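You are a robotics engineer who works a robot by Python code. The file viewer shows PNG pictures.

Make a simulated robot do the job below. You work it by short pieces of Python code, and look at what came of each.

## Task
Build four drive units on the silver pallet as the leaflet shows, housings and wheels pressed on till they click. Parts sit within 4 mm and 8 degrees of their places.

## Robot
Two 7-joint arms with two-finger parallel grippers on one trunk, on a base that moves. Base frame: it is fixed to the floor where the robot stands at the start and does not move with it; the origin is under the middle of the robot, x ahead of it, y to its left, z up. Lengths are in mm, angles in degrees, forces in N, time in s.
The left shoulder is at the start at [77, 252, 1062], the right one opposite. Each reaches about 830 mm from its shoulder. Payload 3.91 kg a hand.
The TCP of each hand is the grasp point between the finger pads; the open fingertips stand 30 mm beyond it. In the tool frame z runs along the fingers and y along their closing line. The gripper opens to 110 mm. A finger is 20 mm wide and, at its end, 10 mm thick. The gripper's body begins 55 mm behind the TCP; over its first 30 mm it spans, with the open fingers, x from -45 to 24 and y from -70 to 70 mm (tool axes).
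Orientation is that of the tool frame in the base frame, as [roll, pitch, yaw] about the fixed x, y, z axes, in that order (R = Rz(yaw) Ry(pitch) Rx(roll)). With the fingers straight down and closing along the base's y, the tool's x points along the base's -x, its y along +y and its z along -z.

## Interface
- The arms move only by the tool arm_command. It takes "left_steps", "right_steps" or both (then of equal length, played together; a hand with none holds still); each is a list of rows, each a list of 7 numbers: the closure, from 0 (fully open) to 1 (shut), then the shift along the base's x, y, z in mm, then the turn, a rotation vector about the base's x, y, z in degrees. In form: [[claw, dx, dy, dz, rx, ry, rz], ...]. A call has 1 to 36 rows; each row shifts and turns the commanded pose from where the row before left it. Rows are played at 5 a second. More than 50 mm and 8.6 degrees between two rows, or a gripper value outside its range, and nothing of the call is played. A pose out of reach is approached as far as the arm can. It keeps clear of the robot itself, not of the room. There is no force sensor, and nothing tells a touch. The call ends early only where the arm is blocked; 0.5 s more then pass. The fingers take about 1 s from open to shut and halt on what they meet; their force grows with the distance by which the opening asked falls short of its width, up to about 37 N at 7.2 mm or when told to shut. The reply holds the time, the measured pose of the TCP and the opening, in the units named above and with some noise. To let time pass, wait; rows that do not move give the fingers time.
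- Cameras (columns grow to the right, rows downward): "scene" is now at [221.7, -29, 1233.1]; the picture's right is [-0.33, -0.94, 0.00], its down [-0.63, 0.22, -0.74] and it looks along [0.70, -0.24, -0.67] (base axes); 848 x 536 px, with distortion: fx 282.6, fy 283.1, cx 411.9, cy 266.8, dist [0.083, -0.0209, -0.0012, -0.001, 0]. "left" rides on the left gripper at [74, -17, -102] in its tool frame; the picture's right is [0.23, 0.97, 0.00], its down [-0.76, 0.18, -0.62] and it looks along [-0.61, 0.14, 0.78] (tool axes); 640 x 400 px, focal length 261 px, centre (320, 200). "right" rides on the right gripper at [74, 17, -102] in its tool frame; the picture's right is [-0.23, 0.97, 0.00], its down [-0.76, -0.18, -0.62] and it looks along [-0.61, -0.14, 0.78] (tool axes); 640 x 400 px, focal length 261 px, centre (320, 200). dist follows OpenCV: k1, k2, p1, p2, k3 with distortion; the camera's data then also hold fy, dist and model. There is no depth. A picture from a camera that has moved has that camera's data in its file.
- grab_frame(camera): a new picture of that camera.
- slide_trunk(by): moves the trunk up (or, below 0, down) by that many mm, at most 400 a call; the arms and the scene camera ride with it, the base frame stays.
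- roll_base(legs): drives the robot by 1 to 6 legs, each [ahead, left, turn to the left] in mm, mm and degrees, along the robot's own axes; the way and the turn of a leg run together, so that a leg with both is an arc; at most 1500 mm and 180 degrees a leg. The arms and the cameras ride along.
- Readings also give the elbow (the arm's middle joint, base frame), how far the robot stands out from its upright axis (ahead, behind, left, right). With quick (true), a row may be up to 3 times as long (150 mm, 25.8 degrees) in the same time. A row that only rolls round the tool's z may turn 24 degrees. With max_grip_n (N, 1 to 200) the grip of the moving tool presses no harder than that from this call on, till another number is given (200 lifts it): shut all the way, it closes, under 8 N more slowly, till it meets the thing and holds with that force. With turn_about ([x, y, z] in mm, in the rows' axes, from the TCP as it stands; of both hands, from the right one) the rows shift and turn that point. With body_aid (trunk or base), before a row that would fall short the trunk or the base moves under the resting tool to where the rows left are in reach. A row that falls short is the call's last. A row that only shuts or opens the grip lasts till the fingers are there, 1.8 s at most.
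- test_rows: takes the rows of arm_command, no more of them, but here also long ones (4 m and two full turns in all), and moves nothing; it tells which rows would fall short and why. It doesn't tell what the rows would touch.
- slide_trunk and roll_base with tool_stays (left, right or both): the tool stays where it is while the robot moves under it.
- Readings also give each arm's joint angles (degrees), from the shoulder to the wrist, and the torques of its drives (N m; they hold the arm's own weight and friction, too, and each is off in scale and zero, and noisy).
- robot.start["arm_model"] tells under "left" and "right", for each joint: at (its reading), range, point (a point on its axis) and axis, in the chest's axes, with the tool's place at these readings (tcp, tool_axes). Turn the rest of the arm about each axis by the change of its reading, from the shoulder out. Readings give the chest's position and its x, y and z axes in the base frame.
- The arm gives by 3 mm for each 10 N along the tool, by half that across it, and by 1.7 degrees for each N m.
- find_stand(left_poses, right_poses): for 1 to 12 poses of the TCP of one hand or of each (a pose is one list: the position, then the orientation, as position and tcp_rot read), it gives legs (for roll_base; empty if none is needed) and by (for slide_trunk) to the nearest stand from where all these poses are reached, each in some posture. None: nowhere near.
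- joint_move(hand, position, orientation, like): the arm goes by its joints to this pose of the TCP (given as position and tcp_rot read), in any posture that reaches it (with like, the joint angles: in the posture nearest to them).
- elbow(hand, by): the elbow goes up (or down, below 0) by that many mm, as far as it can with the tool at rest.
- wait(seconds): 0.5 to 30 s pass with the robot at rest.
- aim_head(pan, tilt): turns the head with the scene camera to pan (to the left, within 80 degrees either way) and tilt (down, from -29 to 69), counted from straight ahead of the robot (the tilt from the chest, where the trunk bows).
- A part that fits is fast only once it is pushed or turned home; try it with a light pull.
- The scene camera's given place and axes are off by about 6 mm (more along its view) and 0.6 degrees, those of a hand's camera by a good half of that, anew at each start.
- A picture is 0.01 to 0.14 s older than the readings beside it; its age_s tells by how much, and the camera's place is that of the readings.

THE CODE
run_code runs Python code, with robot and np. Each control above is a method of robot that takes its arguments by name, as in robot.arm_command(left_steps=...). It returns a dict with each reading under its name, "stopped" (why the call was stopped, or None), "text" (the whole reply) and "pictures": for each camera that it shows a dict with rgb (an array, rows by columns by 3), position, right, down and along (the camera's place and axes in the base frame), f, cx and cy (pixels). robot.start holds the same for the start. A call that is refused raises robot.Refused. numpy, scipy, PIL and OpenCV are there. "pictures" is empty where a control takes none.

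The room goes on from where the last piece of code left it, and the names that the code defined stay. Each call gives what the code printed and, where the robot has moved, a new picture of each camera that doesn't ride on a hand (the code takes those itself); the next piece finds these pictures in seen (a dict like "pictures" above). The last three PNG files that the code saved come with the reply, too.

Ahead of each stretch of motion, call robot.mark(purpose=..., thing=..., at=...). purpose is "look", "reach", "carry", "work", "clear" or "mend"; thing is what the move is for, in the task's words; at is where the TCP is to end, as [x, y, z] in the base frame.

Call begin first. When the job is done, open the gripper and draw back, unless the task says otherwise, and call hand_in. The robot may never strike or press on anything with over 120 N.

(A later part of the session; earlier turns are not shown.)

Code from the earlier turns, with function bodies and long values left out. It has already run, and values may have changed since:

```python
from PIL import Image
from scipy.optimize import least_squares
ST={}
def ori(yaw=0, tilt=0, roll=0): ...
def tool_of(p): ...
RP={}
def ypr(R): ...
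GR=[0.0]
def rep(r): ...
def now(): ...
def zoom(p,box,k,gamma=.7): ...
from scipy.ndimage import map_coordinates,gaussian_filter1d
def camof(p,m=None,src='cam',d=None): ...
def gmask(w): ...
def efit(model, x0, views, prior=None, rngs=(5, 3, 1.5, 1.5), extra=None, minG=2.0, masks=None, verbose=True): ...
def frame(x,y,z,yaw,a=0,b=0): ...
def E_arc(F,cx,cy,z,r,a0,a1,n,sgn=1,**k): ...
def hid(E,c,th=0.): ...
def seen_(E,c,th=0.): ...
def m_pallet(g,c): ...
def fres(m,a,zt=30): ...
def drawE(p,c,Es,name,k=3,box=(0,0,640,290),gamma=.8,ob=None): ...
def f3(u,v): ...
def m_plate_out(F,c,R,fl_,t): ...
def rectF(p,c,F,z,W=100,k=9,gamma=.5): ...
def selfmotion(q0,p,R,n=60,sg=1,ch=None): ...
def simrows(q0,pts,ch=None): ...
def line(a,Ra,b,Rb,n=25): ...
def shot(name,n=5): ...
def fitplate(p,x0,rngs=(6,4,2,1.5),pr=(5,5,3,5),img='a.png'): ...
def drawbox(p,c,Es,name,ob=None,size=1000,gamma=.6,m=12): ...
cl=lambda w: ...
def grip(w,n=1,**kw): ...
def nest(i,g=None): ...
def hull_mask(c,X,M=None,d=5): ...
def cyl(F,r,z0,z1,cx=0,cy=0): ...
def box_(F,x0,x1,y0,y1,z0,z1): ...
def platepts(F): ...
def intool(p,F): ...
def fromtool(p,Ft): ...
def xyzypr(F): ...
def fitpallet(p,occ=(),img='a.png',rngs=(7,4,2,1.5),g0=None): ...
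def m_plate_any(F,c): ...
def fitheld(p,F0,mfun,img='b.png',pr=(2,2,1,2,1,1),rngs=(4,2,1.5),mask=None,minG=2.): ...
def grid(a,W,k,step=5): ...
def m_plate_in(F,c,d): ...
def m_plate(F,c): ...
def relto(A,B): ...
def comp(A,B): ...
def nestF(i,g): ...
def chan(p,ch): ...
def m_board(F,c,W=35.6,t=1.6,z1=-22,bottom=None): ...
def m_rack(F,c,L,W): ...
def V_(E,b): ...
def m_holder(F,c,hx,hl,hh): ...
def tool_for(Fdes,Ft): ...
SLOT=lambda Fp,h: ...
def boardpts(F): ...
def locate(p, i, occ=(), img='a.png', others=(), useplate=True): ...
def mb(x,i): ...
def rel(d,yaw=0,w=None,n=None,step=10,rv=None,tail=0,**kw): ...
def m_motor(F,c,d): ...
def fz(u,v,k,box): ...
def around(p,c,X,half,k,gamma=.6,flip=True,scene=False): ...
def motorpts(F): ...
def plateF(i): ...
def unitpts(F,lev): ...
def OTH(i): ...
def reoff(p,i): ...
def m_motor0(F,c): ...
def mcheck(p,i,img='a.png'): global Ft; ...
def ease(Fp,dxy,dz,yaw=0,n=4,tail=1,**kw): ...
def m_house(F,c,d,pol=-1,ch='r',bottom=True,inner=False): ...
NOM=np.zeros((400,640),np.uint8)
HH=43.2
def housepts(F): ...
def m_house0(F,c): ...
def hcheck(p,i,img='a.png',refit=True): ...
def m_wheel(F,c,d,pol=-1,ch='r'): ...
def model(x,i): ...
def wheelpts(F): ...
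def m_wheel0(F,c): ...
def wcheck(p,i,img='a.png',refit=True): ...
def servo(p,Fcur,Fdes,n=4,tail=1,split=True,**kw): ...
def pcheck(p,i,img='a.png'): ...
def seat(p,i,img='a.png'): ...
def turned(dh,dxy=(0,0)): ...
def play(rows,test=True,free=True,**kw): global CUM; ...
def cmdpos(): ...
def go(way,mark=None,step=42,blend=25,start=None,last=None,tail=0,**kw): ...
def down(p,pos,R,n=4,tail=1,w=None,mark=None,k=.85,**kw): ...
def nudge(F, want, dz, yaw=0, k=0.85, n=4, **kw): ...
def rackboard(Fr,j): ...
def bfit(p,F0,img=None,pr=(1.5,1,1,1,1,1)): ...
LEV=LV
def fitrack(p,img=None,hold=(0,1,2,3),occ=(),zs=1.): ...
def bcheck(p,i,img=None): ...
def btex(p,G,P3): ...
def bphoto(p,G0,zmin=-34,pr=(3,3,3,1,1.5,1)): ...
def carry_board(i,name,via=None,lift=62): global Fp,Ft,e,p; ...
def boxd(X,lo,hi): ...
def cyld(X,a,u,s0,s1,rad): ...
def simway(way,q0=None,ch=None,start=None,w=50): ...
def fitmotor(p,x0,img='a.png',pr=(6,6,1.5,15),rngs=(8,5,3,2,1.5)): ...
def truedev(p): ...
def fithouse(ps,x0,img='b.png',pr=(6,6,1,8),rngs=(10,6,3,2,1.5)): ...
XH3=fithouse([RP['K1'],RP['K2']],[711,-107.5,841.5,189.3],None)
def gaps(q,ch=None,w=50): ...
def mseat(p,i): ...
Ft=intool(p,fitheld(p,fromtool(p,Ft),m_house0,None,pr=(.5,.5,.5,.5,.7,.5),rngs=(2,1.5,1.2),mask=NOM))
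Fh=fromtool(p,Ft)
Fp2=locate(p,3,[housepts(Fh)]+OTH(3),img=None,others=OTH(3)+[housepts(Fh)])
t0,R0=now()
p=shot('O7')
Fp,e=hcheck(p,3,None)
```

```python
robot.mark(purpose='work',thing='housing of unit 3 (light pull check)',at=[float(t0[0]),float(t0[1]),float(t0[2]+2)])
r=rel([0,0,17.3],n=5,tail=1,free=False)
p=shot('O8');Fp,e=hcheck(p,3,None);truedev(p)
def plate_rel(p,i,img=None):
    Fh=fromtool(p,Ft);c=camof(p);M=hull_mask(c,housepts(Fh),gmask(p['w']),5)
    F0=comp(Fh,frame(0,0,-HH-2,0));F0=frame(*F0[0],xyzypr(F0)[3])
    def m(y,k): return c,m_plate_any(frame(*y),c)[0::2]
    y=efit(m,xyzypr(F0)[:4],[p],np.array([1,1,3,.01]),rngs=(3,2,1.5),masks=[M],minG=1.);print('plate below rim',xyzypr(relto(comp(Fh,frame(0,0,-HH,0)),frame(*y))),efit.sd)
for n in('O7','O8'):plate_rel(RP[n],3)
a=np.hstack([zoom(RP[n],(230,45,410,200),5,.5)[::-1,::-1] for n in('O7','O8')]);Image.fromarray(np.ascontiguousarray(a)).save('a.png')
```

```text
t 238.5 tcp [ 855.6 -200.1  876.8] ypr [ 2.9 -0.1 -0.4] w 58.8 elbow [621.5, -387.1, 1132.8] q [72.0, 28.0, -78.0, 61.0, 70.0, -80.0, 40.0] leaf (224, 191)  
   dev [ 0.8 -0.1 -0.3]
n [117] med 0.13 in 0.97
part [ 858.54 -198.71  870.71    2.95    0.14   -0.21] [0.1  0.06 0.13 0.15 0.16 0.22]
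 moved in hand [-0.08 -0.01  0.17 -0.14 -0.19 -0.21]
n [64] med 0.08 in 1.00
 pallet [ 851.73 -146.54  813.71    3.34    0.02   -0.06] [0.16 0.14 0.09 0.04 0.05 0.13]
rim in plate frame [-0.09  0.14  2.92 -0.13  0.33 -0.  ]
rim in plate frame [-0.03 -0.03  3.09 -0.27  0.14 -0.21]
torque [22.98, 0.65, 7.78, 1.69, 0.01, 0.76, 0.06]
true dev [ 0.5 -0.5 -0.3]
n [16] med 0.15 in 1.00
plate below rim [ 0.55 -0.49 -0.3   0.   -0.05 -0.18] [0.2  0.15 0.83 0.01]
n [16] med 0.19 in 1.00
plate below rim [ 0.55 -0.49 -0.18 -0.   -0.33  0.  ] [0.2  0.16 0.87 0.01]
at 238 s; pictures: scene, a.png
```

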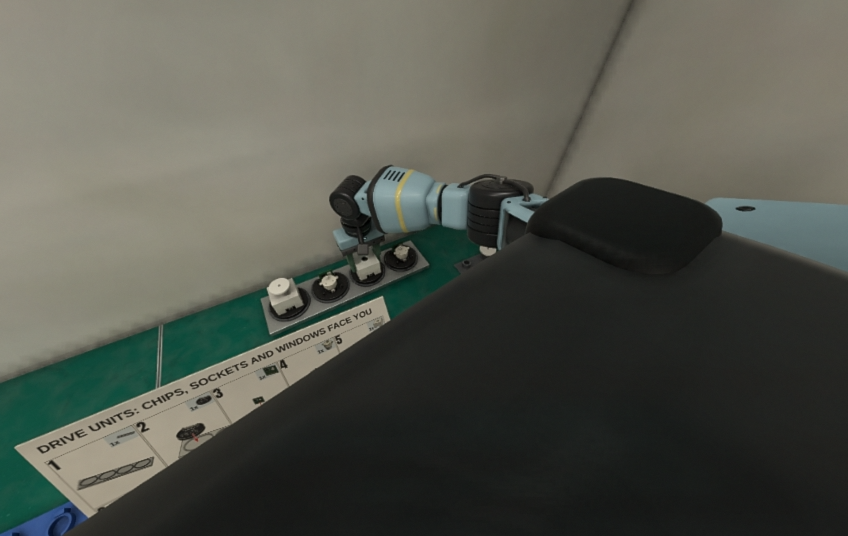

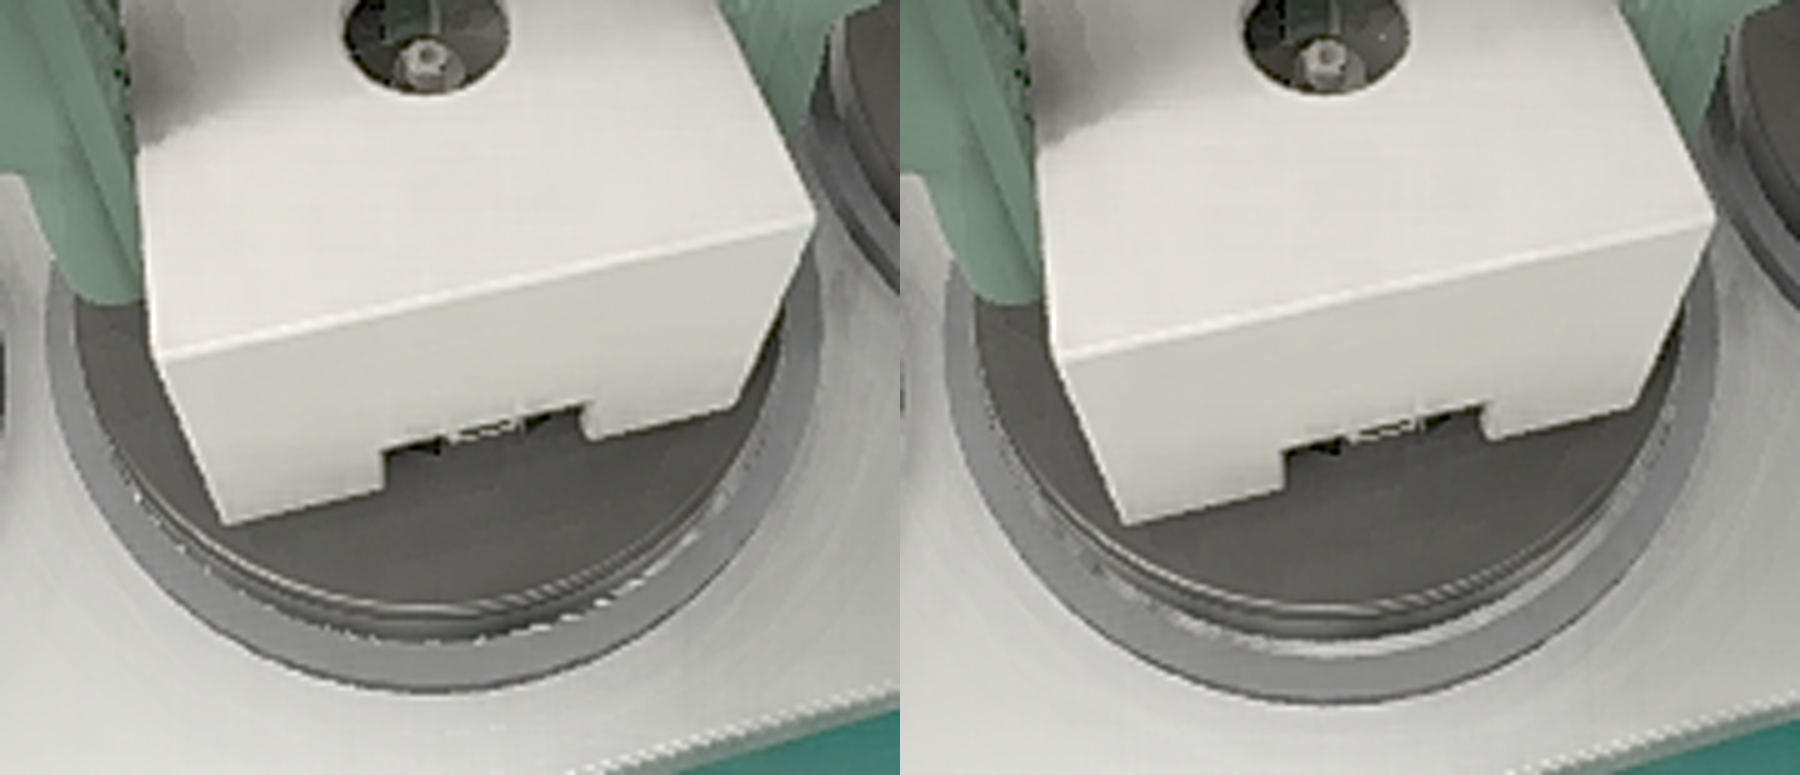

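```python
def shift(a,b,box):
    A=RP[a]['rgb'][box[1]:box[3],box[0]:box[2]].mean(2).astype(np.float32);B=RP[b]['rgb'].mean(2).astype(np.float32);yy,xx=np.mgrid[box[1]:box[3],box[0]:box[2]]
    def res(s):
        T=map_coordinates(B,[yy+s[1],xx+s[0]],order=3).ravel();M=np.c_[T,np.ones(T.size)];return A.ravel()-M@np.linalg.lstsq(M,A.ravel(),rcond=None)[0]
    best=min((least_squares(res,[0.01,y0],diff_step=None,x_scale=1,jac=lambda s:np.array([(res(s+d)-res(s-d))/.1 for d in np.eye(2)*.05]).T) for y0 in(-2,0,2)),key=lambda s:s.cost);return best.x.round(2)
for n in('O6','O8'):print(n,'vs pressed: shaft',shift('O7',n,(319,184,330,194)),'socket',shift('O7',n,(304,109,324,116)))
a=np.hstack([zoom(RP[n],(300,178,350,215),12,.5)[::-1,::-1] for n in('O6','O7','O8')]);Image.fromarray(np.ascontiguousarray(a)).save('a.png')
```

```text
O6 vs pressed: shaft [-0.62 -1.54] socket [-0.71 -0.41]
O8 vs pressed: shaft [ 0.09 -0.04] socket [ 0.02 -0.02]
at 238 s; pictures: a.png
```

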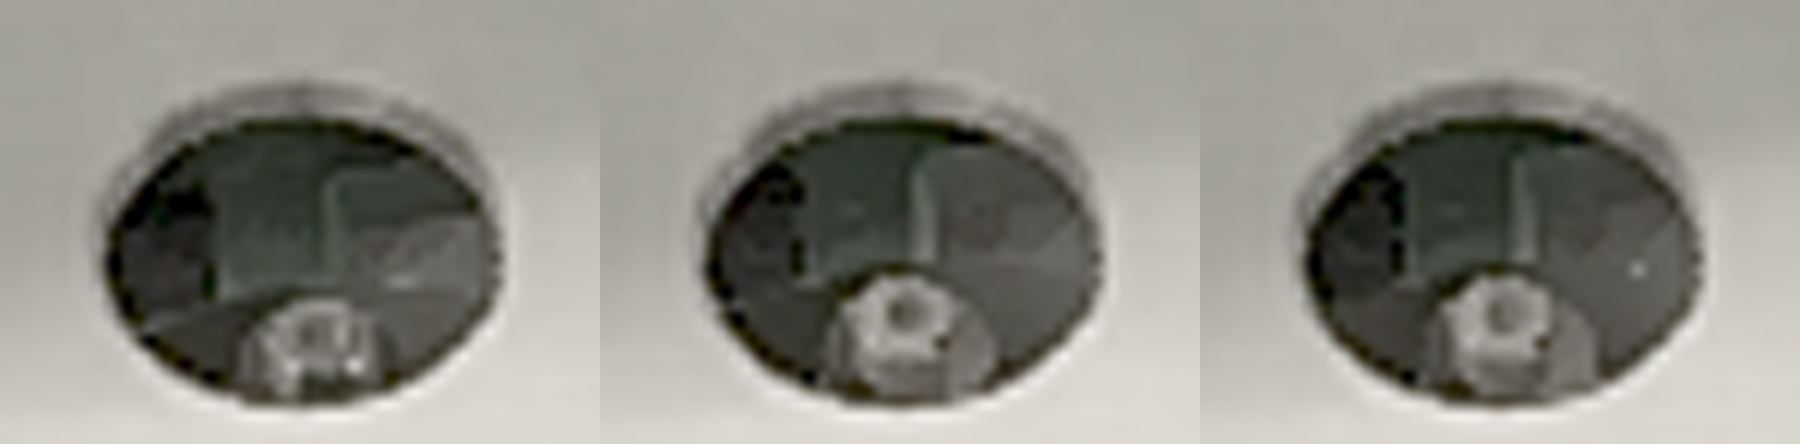

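```python
robot.mark(purpose='work',thing='housing of unit 3 (set back after the check)',at=[float(t0[0]),float(t0[1]),float(t0[2]-1)])
r=rel([-.2,0,-2.6],n=2,tail=0,free=False)
robot.mark(purpose='clear',thing='housing of unit 3',at=[float(t0[0]),float(t0[1]),915.])
r=play([[cl(70),0,0,0,0,0,0]],test=False)
p=shot('O9');LEV[3]=3
def hseat(p,i,img='a.png'):
    Fp=locate(p,i,OTH(i),img=None,others=OTH(i),useplate=False)
    Fh=fitheld(p,comp(Fp,frame(0,0,45.2,0)),m_house0,None,pr=(1.5,1.5,2,2,.3,.3),rngs=(3,2,1.5),mask=gmask(p['w']));o=xyzypr(relto(Fp,Fh));print('housing',i,'in plate frame',o)
    c=camof(p)
    def m(y,k): return c,[E_arc(Fh,y[0],y[1],-6.7,.9,0,360,8,-1,pol=-1)]
    y=efit(m,[0,0],[p],np.array([2,2.]),rngs=(2,1.5,1.2),masks=[NOM],minG=.5);print('shaft in housing frame',y)
    if img:drawE(p,c,m(y,0)[1]+m_house0(Fh,c),img,7,(245,70,400,240),.55)
    return o,y
HO={};SH={}
HO[3],SH[3]=hseat(p,3)
t0=now()[0]
W=[([t0[0],t0[1],916],ori(3),cl(70)),([760,-125,912],ori(9),cl(72)),([712.3,-109,882],ori(9.3),cl(72))]
q=simway(W+[([712.3,-109,847],ori(9.3)),([714,-110,880],ori(13)),([760,-120,925],ori(90)),([830,-100,932],ori(170)),([851,-94,918],ori(183.4)),([851,-94,874],ori(183.4))],w=72)
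```

```text
t 239.1 tcp [ 857.1 -199.9  876.8] ypr [ 2.8  0.1 -0.3] w 58.8 elbow [619.1, -382.0, 1131.8] q [72.0, 28.0, -78.0, 61.0, 70.0, -80.0, 40.0] leaf (224, 190)  
   dev [ 1.8 -1.4  1.5]
t 240.1 tcp [ 857.2 -200.6  874.5] ypr [ 2.8  0.2 -0.2] w 69.9 elbow [619.1, -382.0, 1131.8] q [72.0, 28.0, -78.0, 61.0, 70.0, -79.0, 40.0] leaf (224, 190)  
   dev [ 1.6 -0.2  1.6]
n [58] med 0.07 in 1.00
 pallet [ 852.24 -146.59  814.23    3.3     0.04   -0.07] [0.16 0.14 0.1  0.04 0.05 0.13]
n [107] med 0.13 in 0.97
part [ 858.71 -198.93  870.32    2.91   -0.04   -0.04] [0.11 0.06 0.15 0.15 0.14 0.19]
housing 3 in plate frame [-0.25 -0.02 45.4  -0.27 -0.04 -0.04]
n [8] med 0.12 in 1.00
shaft in housing frame [ 1.08 -0.31]
[ 858.14 -198.59  916.  ] q [ 75  30 -77  65  72 -84  42] err 0 marg 31 elb [ 623. -394. 1149.] {}
[ 760. -125.  912.] q [ 72  31 -79  88  68 -86  58] err 0 marg 29 elb [ 616. -396. 1132.] {'cam': 68}
[ 712.3 -109.   882. ] q [ 68  30 -82  94  64 -85  65] err 0 marg 29 elb [ 606. -396. 1112.] {'cam': 39, 'wrist': 64, 'fore': 36}
[ 712.3 -109.   847. ] q [ 65  29 -83  90  62 -81  64] err 0 marg 30 elb [ 600. -390. 1098.] {'cam': 35, 'wrist': 64, 'fore': 34}
[ 714. -110.  880.] q [ 68  30 -82  94  64 -84  62] err 0 marg 31 elb [ 607. -396. 1113.] {'cam': 35, 'wrist': 65, 'fore': 34}
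[ 760. -120.  925.] q [ 79  31 -87  88  74 -83 -20] err 0 marg 31 elb [ 627. -395. 1163.] {'cam': 40, 'wrist': 66, 'fore': 37}
[ 830. -100.  932.] q [  84   21  -91   66   81  -80 -113] err 0 marg 32 elb [ 642. -338. 1182.] {}
[851. -94. 918.] q [  83   16  -91   56   81  -78 -132] err 0 marg 35 elb [ 642. -311. 1176.] {}
[851. -94. 874.] q [  79   14  -92   49   80  -74 -135] err 0 marg 37 elb [ 635. -296. 1154.] {}
at 240 s; pictures: scene, a.png
```

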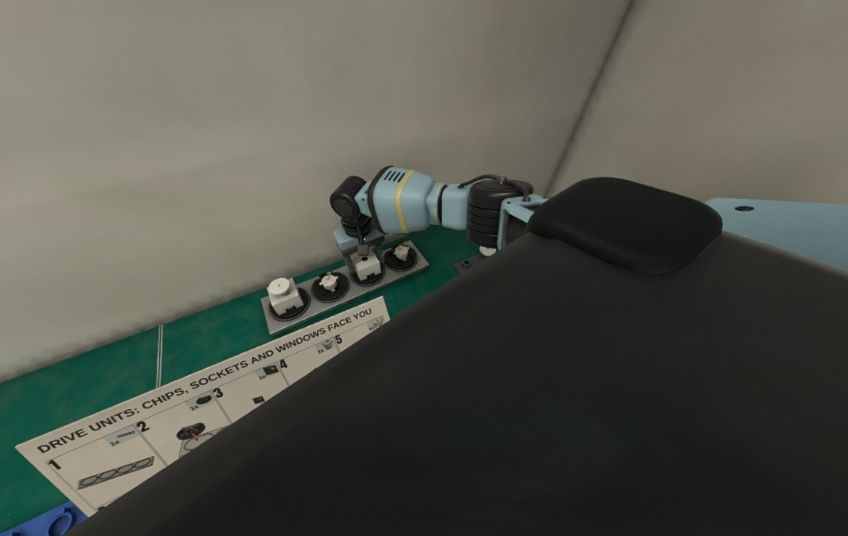

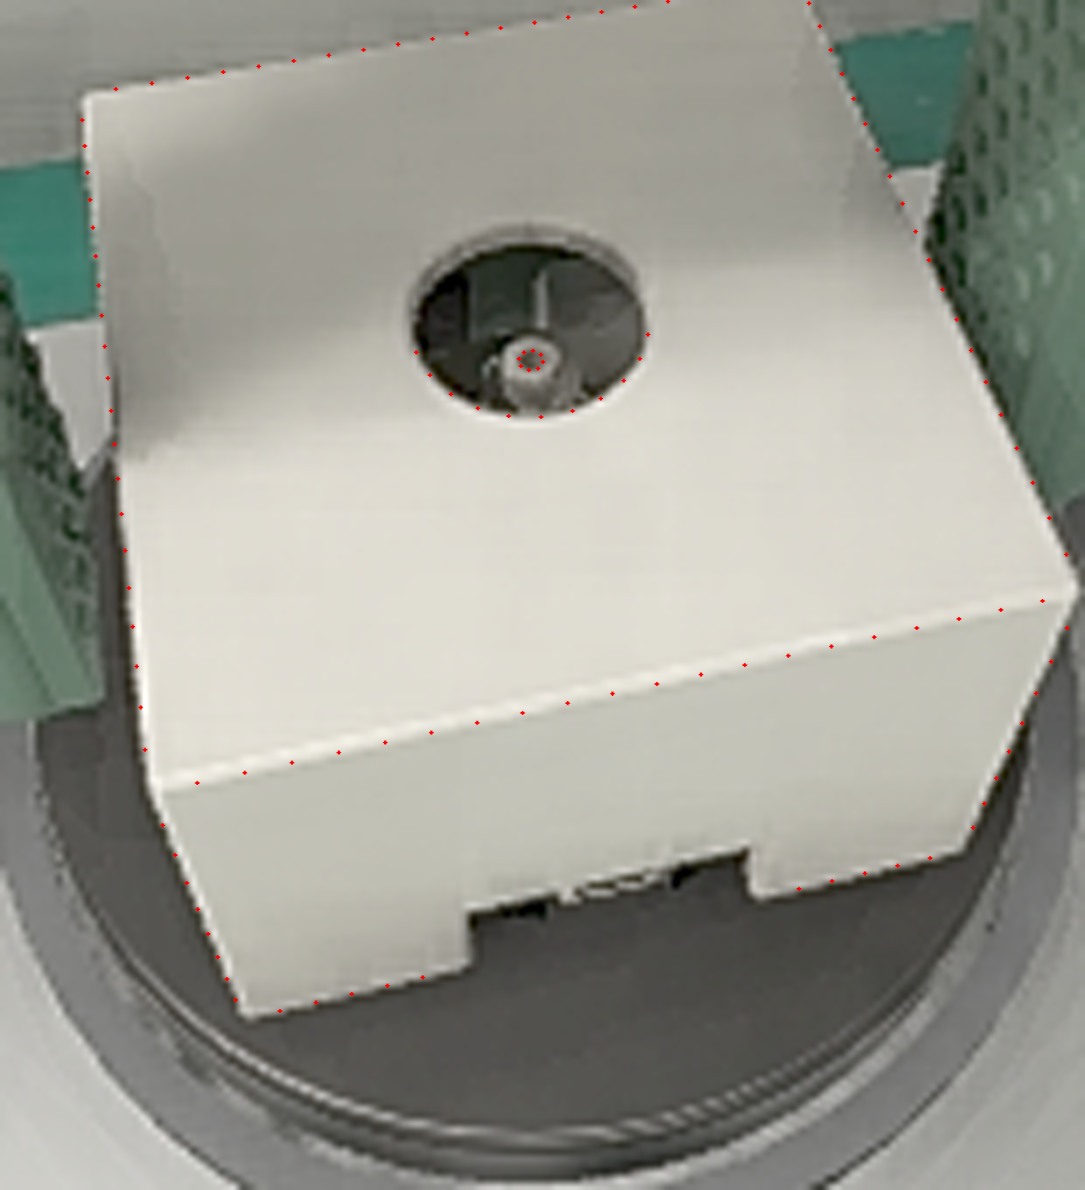

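```python
r=go(W,mark=('reach','housing for unit 2'),blend=16,last=.2,tail=1)
p=shot('P1');XH=fithouse([p],XH3,'a.png',pr=(4,4,1.5,3),rngs=(5,3,2,1.5));print(xyzypr(intool(p,frame(*XH))),gaps(ST['right_joint angles'],w=72))
```

```text
t 242.2 tcp [ 714.  -111.7  881.6] ypr [ 9.  -0.1  0.1] w 71.5 elbow [606.6, -398.2, 1118.3] q [69.0, 31.0, -83.0, 94.0, 65.0, -84.0, 66.0] leaf (231, 94)  
   dev [ 2.4 -0.8 -1. ]
n [107] med 0.13 in 1.00
housing [ 712.35 -108.87  841.55  189.31] [0.09 0.05 0.18 0.15]
[   2.28    1.39   39.45   -0.19    0.03 -179.85] {'fing': 85, 'body': 97, 'cam': 40, 'neck': 85, 'wrist': 66, 'fore': 38, 'elb': 175, 'upper': 169}
at 242 s; pictures: scene, a.png
```

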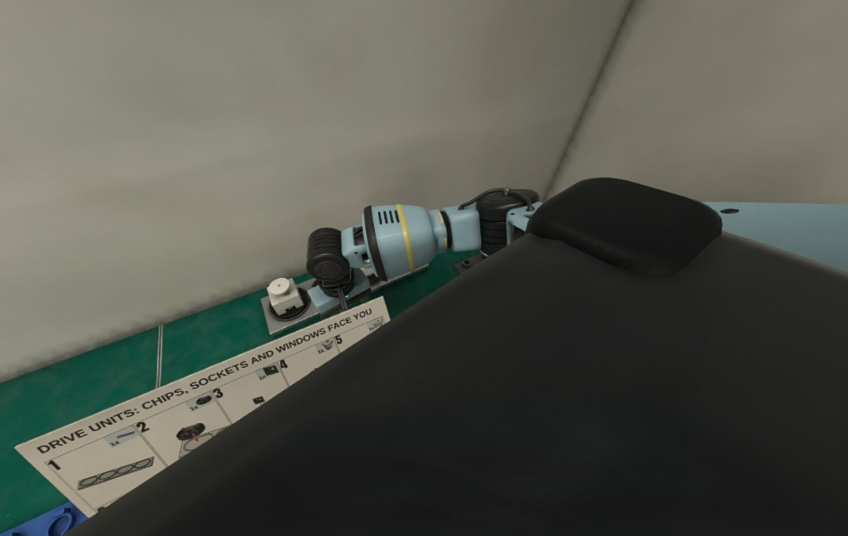

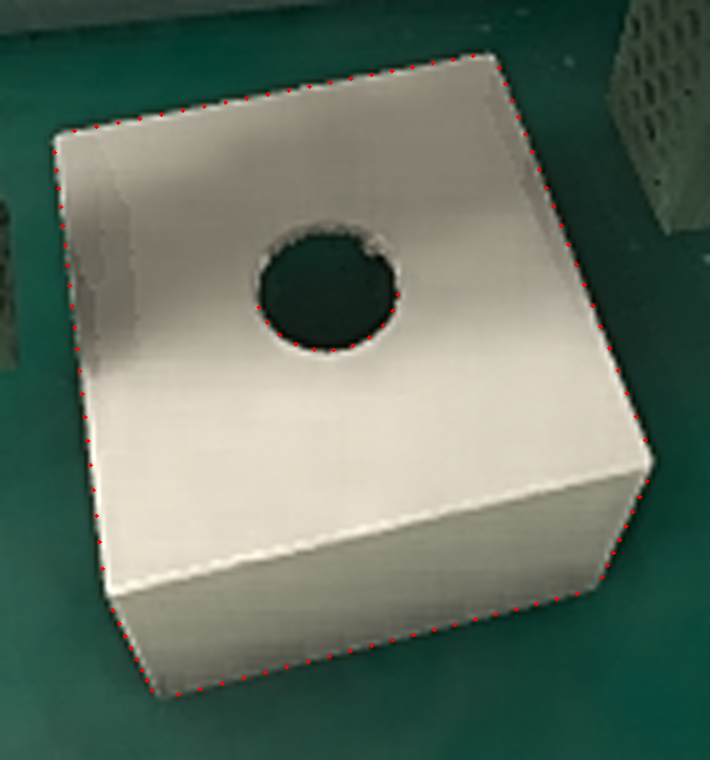

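```python
r=down(p,[XH[0],XH[1],XH[2]+5],ori(XH[3]-180),mark=('reach','housing for unit 2'),k=.7)
p=shot('P2');XH=fithouse([p],XH,None,pr=(3,3,1.5,2),rngs=(5,3,2,1.5));print(xyzypr(intool(p,frame(*XH))))
```

```text
t 243.4 tcp [ 710.8 -111.6  848.1] ypr [ 9.6 -0.   0.1] w 71.5 elbow [603.3, -391.0, 1099.2] q [66.0, 29.0, -84.0, 91.0, 62.0, -81.0, 64.0] leaf (224, 88)  
   dev [ 0.7 -1.4  0.1]
n [95] med 0.14 in 0.96
housing [ 712.53 -109.34  840.94  189.33] [0.09 0.05 0.14 0.14]
[  -0.41    0.73    6.11    0.34    0.08 -179.8 ]
at 243 s; pictures: scene
```

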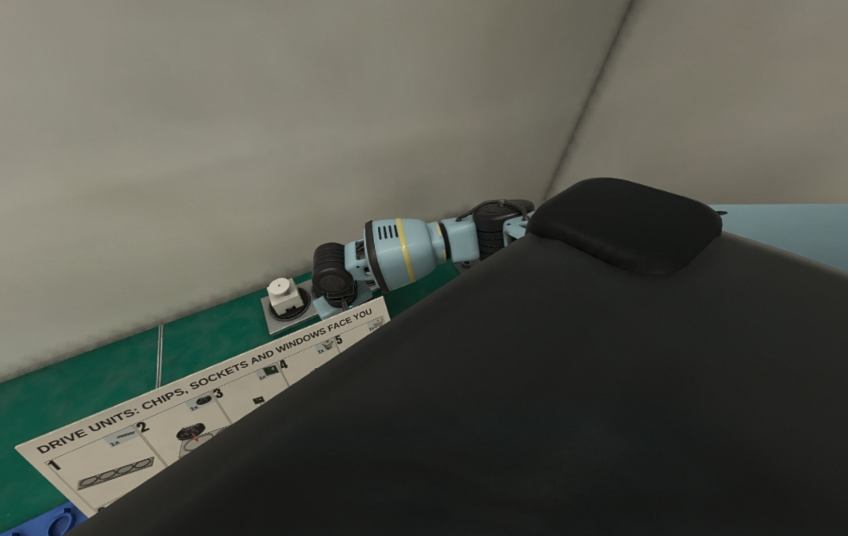

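```python
r=grip(48)
p=shot('P3');F=fitheld(p,frame(*XH),m_house0,None,pr=(1,1,.5,1,.3,.3),rngs=(2,1.5,1.2),mask=NOM);Ft=intool(p,F);print(xyzypr(Ft))
t,R=tool_for(comp(plateF(2),frame(0,0,HH+44,0)),Ft);print(t,ypr(R))
t0,R0=tool_of(p)
r=go([(t0+[3,0,32],ori(13)),([762,-120,927],ori(90)),(t+[-20,-7,14],ori(168)),(t,R)],mark=('carry','housing for unit 2'),blend=18,last=.2,tail=1)
p=shot('P4');Fp,e=hcheck(p,2);truedev(p)
```

```text
t 244.4 tcp [ 710.7 -111.4  848.1] ypr [ 9.6 -0.   0.1] w 58.6 elbow [603.3, -391.0, 1099.2] q [66.0, 29.0, -84.0, 91.0, 62.0, -81.0, 64.0] leaf (224, 88)  
   dev [ 0.5 -1.3  0.1]
n [127] med 0.12 in 0.98
part [ 712.63 -110.05  840.76 -170.62    0.08   -0.08] [0.1  0.06 0.12 0.14 0.13 0.2 ]
[  -0.52   -0.14    6.32    0.3     0.02 -179.87]
[851.64 -93.22 918.55] [-175.9     0.02    0.13]
t 249.6 tcp [852.  -94.9 919.6] ypr [-175.9   -0.5    0.1] w 58.6 elbow [642.4, -313.5, 1176.5] q [83.0, 17.0, -91.0, 56.0, 81.0, -78.0, -132.0] leaf (187, 163)  
   dev [0.7 1.1 1.2]
n [124] med 0.18 in 0.91
part [851.8  -91.97 913.33   3.79  -0.86   0.11] [0.11 0.06 0.13 0.15 0.18 0.24]
 moved in hand [-0.25  0.06 -0.01 -0.1  -0.49 -0.02]
n [41] med 0.06 in 1.00
 pallet [ 850.29 -144.87  813.8     3.58    0.03    0.  ] [0.3  0.24 0.2  0.1  0.09 0.14]
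rim in plate frame [ 2.39 -0.03 45.64 -0.06 -0.37  0.13]
rim in plate frame [ 2.51  0.01 45.64 -0.17 -0.86  0.11]
torque [21.67, 0.28, 6.63, 0.55, -0.04, 0.23, 0.07]
true dev [ 1.8 -0.9  1.1]
at 250 s; pictures: scene, a.png
```

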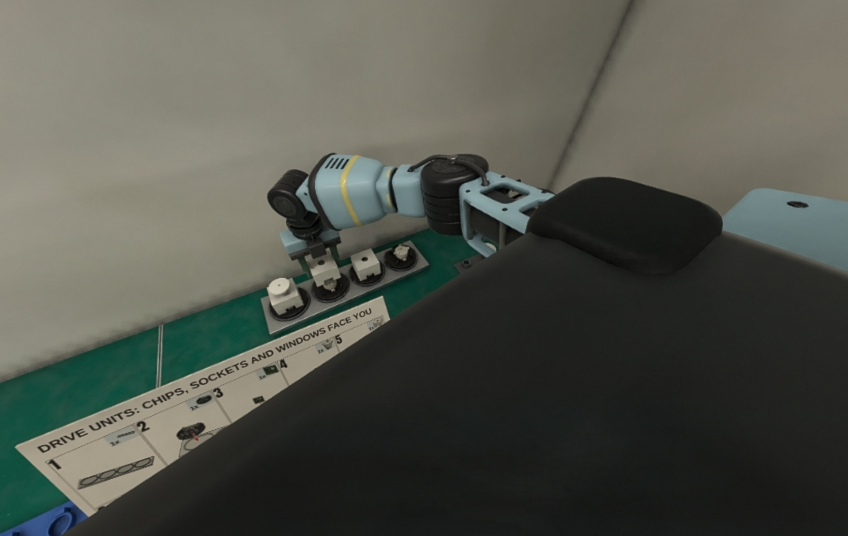

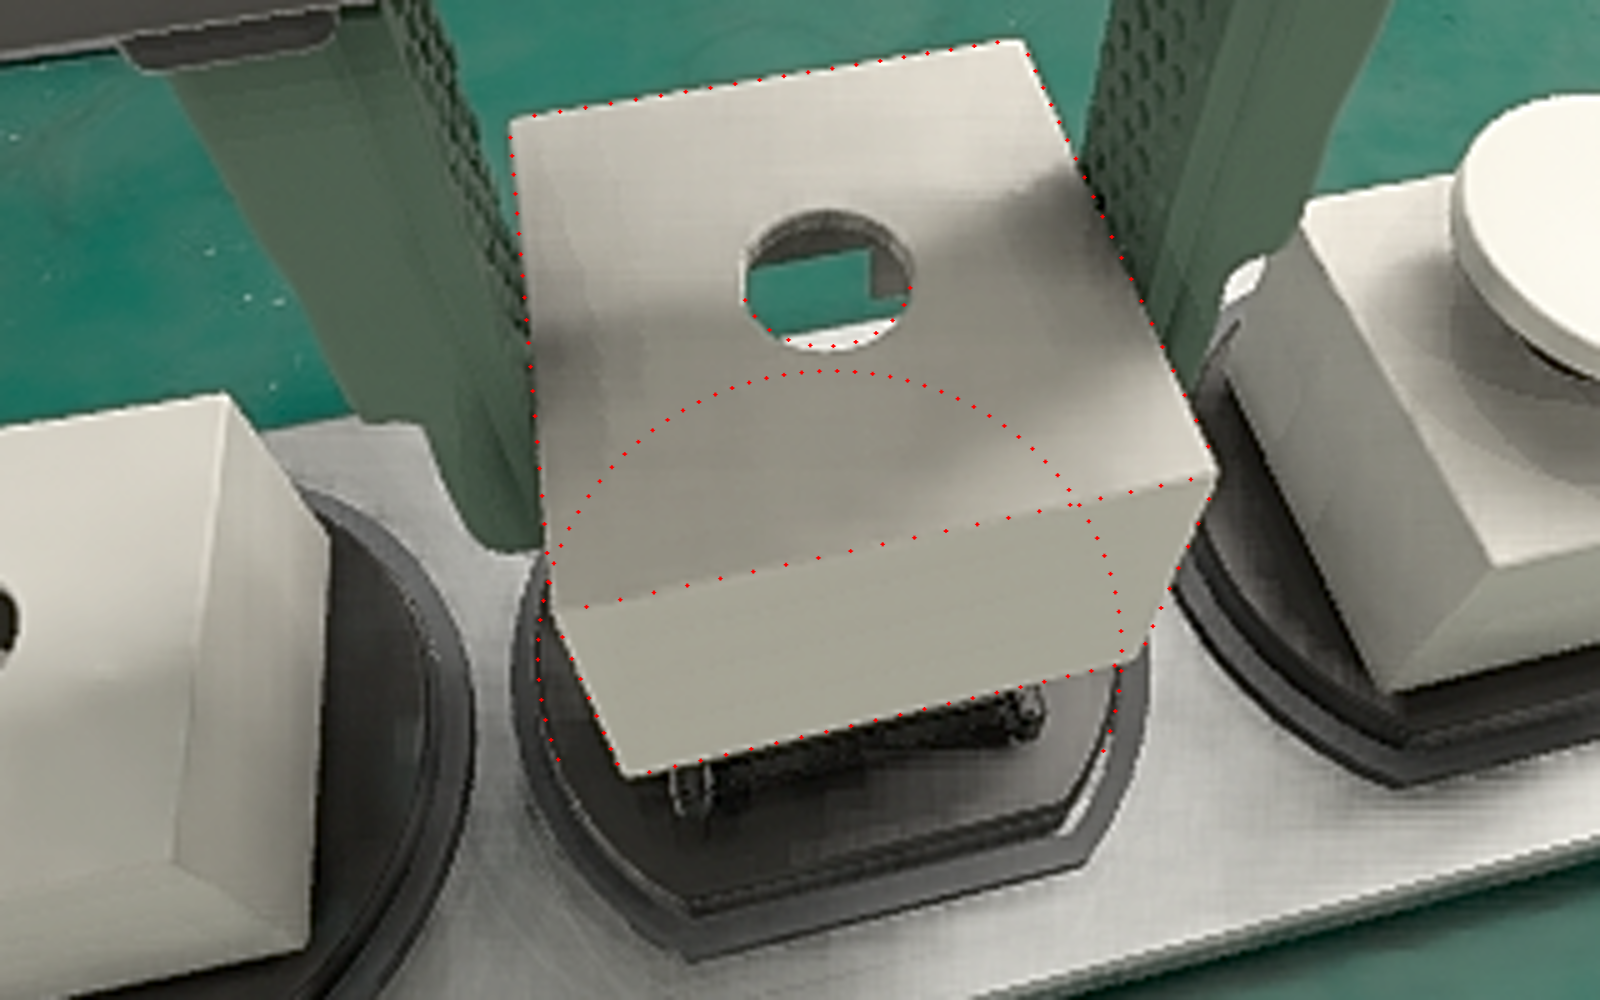

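```python
d=Fp[1]@[-2.0,0,0]
rows=[[GR[0],d[0]*.7,d[1]*.7,-1.5,0,0,0],[GR[0],d[0]*.3,d[1]*.3,-3.5,0,0,0]]+[[GR[0],0,0,z_,0,0,0] for z_ in(-7,-7,-7,-3.5,0)]
r=play([[float(v) for v in r_] for r_ in rows])
p=shot('P5');Fp,e=hcheck(p,2);truedev(p)
Fh=fromtool(p,Ft);Fp2=locate(p,2,[housepts(Fh)]+OTH(2),img=None,others=OTH(2)+[housepts(Fh)]);print(xyzypr(relto(Fp2,comp(Fh,frame(0,0,-HH,0)))))
```

```text
t 251.3 tcp [849.  -95.5 890.4] ypr [-176.    -0.5    0.1] w 58.6 elbow [637.7, -308.7, 1162.0] q [80.0, 15.0, -91.0, 53.0, 80.0, -76.0, -133.0] leaf (173, 148)  
   dev [ 0.5 -0.3  1.2]
n [126] med 0.21 in 0.97
part [849.94 -93.64 884.04   3.76  -0.67   0.14] [0.11 0.06 0.13 0.15 0.17 0.24]
 moved in hand [-0.16  0.04 -0.04 -0.1  -0.33 -0.04]
n [38] med 0.08 in 1.00
 pallet [ 850.32 -145.83  813.      3.51    0.02   -0.  ] [0.24 0.17 0.16 0.08 0.07 0.14]
rim in plate frame [ 0.28 -0.54 17.18 -0.02 -0.34  0.18]
rim in plate frame [ 0.37 -0.53 17.14 -0.13 -0.67  0.14]
torque [21.64, -0.36, 6.45, 0.27, 0.0, 0.19, 0.05]
true dev [ 1.6 -1.4  1.9]
n [38] med 0.08 in 1.00
 pallet [ 850.32 -145.83  813.      3.51    0.02   -0.  ] [0.24 0.17 0.16 0.08 0.07 0.14]
n [8] med 0.14 in 1.00
 plate [849.75 -93.17 823.7    3.89] moved [-0.29 -0.17  0.   -0.  ] [0.36 0.16 0.15 1.  ]
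[ 0.58 -0.4  17.18 -0.02 -0.34  0.18]
at 251 s; pictures: scene, a.png
```

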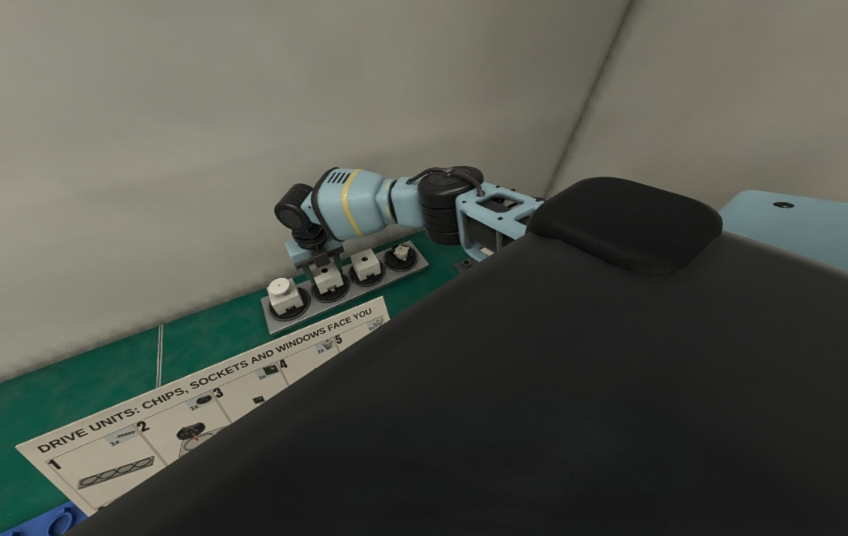

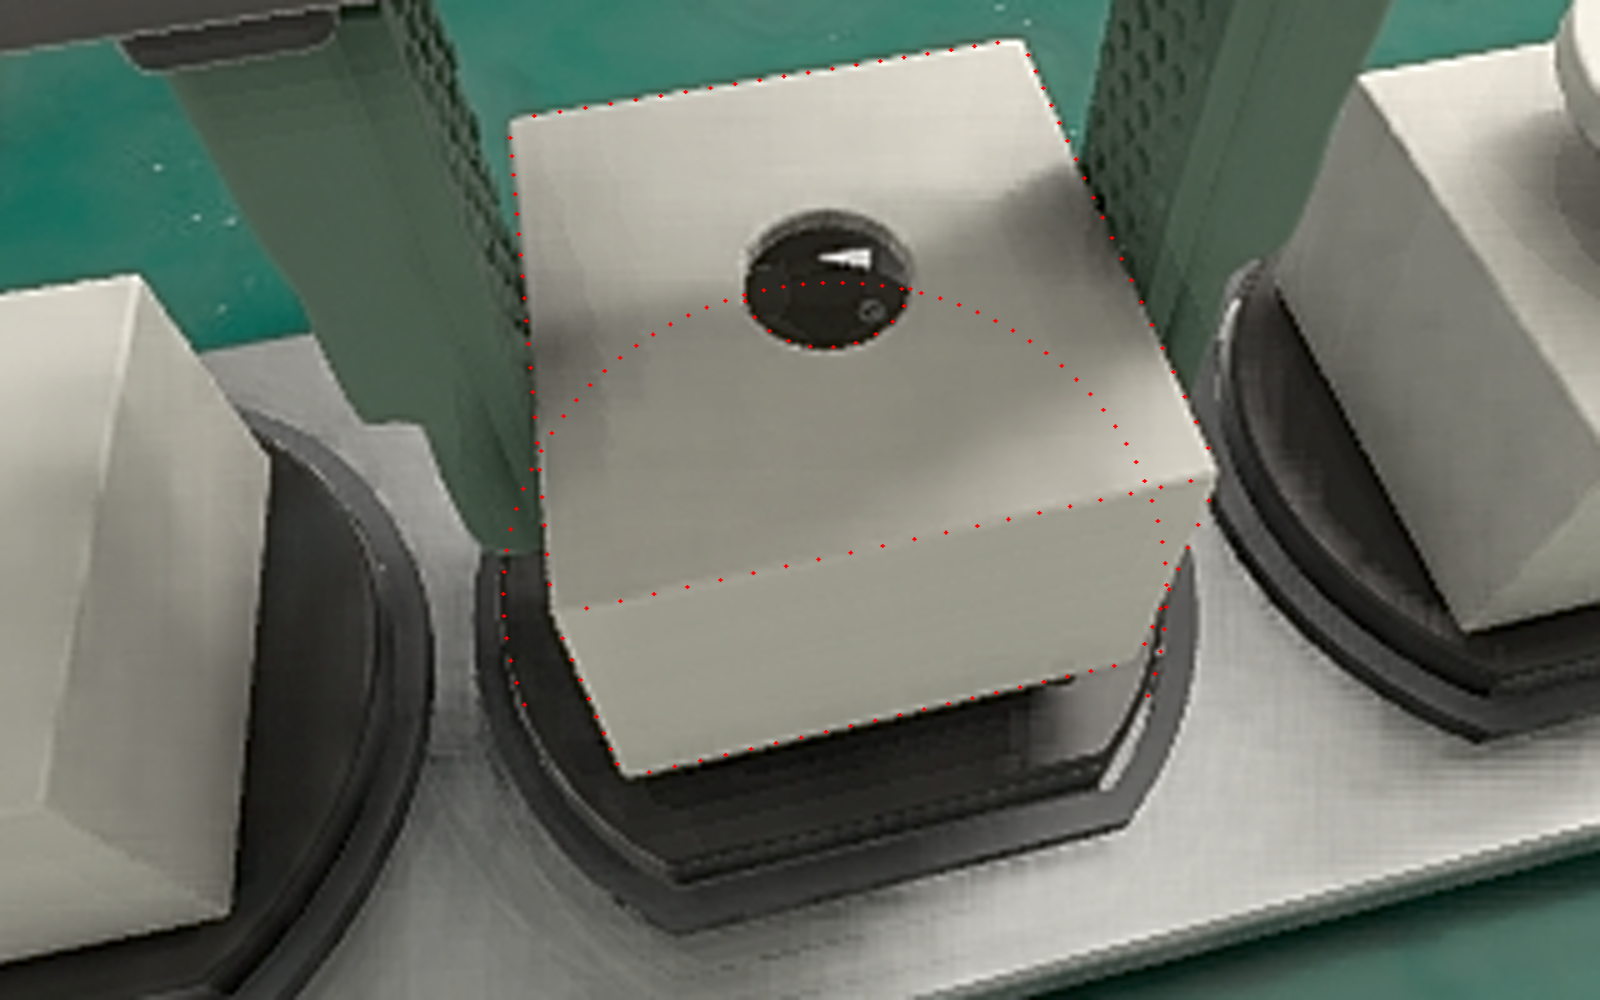

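```python
r=ease(Fp,[-.2,.1],-14.6,n=6,free=False)
p=shot('P6');Fp,e=hcheck(p,2,None);truedev(p)
```

```text
t 252.8 tcp [849.9 -96.1 876.4] ypr [-176.    -0.5    0.1] w 58.6 elbow [633.7, -300.0, 1153.4] q [79.0, 14.0, -91.0, 51.0, 79.0, -74.0, -134.0] leaf (164, 139)  
   dev [ 1.2 -1.   2.5]
n [126] med 0.19 in 0.97
part [850.43 -94.27 870.79   3.6   -0.73   0.08] [0.11 0.06 0.13 0.15 0.18 0.23]
 moved in hand [-0.17  0.06 -0.07 -0.15 -0.31 -0.04]
n [33] med 0.08 in 0.97
 pallet [ 850.28 -146.11  813.84    3.45    0.06    0.01] [0.2  0.15 0.14 0.09 0.06 0.14]
rim in plate frame [ 0.79 -0.98  3.12 -0.08 -0.43  0.12]
rim in plate frame [ 0.86 -0.96  3.06 -0.23 -0.73  0.08]
torque [19.51, -0.1, 5.46, -0.09, -0.11, 0.12, 0.02]
true dev [ 2.3 -1.8  2.4]
at 253 s; pictures: scene
```

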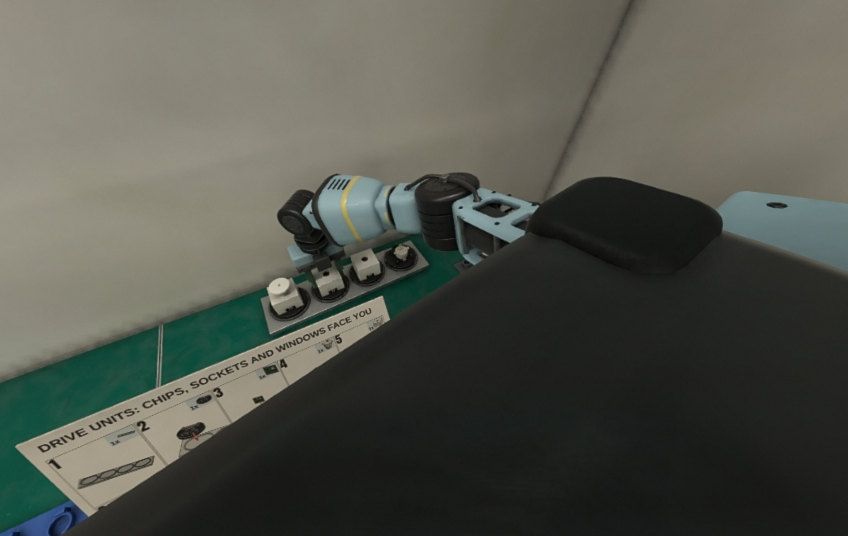

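```python
t0,R0=now();robot.mark(purpose='work',thing='housing of unit 2 (press till it clicks)',at=[float(t0[0]),float(t0[1]),float(t0[2]-1)])
r=rel([-.3,.3,-14.5],n=5,tail=1,free=False)
p=shot('P7');Fp,e=hcheck(p,2,None);truedev(p)
if e[2]<2.7:
    robot.mark(purpose='work',thing='housing of unit 2 (light pull check)',at=[float(t0[0]),float(t0[1]),float(t0[2]+1.5)])
    r=rel([0,0,18.0],n=5,tail=1,free=False)
    p=shot('P8');Fp,e=hcheck(p,2,None);truedev(p)
    for n in('P6','P8'):print(n,'vs pressed: hole',shift('P7',n,(317,184,334,202)))
    a=np.hstack([zoom(RP[n],(240,50,405,215),4,.5)[::-1,::-1] for n in('P6','P7','P8')]);Image.fromarray(np.ascontiguousarray(a)).save('a.png')
```

```text
t 254.1 tcp [849.3 -95.2 876.8] ypr [-176.    -0.3    0.2] w 58.6 elbow [635.5, -295.0, 1153.0] q [79.0, 13.0, -91.0, 49.0, 79.0, -74.0, -136.0] leaf (160, 137)  
   dev [ 0.7  0.2 16.3]
n [125] med 0.19 in 0.97
part [849.67 -92.77 870.06   3.64  -0.41  -0.1 ] [0.11 0.06 0.13 0.15 0.18 0.23]
 moved in hand [-0.14  0.03 -0.02 -0.1  -0.04 -0.07]
n [27] med 0.06 in 1.00
 pallet [ 849.68 -145.3   814.31    3.47    0.04    0.01] [0.27 0.16 0.22 0.15 0.09 0.15]
rim in plate frame [ 0.64 -0.36  1.88 -0.11 -0.37 -0.02]
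rim in plate frame [ 0.53 -0.39  1.86 -0.21 -0.41 -0.1 ]
torque [4.6, -2.23, 0.24, 0.82, 0.42, 1.77, 0.17]
true dev [ 2.4 -1.4 15.7]
t 256.1 tcp [848.6 -93.5 879.9] ypr [-176.    -0.6    0. ] w 58.6 elbow [638.6, -302.5, 1154.9] q [80.0, 15.0, -93.0, 52.0, 80.0, -74.0, -133.0] leaf (168, 144)  
   dev [0.6 1.6 0.9]
n [125] med 0.18 in 0.98
part [849.58 -91.36 872.76   3.69  -0.57   0.11] [0.11 0.06 0.13 0.15 0.18 0.23]
 moved in hand [-0.11  0.05  0.09 -0.09  0.02 -0.08]
n [33] med 0.09 in 1.00
 pallet [ 849.67 -145.57  812.94    3.49    0.05    0.02] [0.27 0.16 0.21 0.12 0.09 0.14]
rim in plate frame [ 0.84  1.46  5.83 -0.1  -0.59  0.19]
rim in plate frame [ 0.71  1.45  5.92 -0.19 -0.57  0.11]
torque [20.89, -0.24, 6.18, 0.79, 0.25, 0.17, 0.03]
true dev [2.3 0.3 1.6]
P6 vs pressed: hole [-0.63 -0.85]
P8 vs pressed: hole [-0.01  0.02]
at 256 s; pictures: scene, a.png
```

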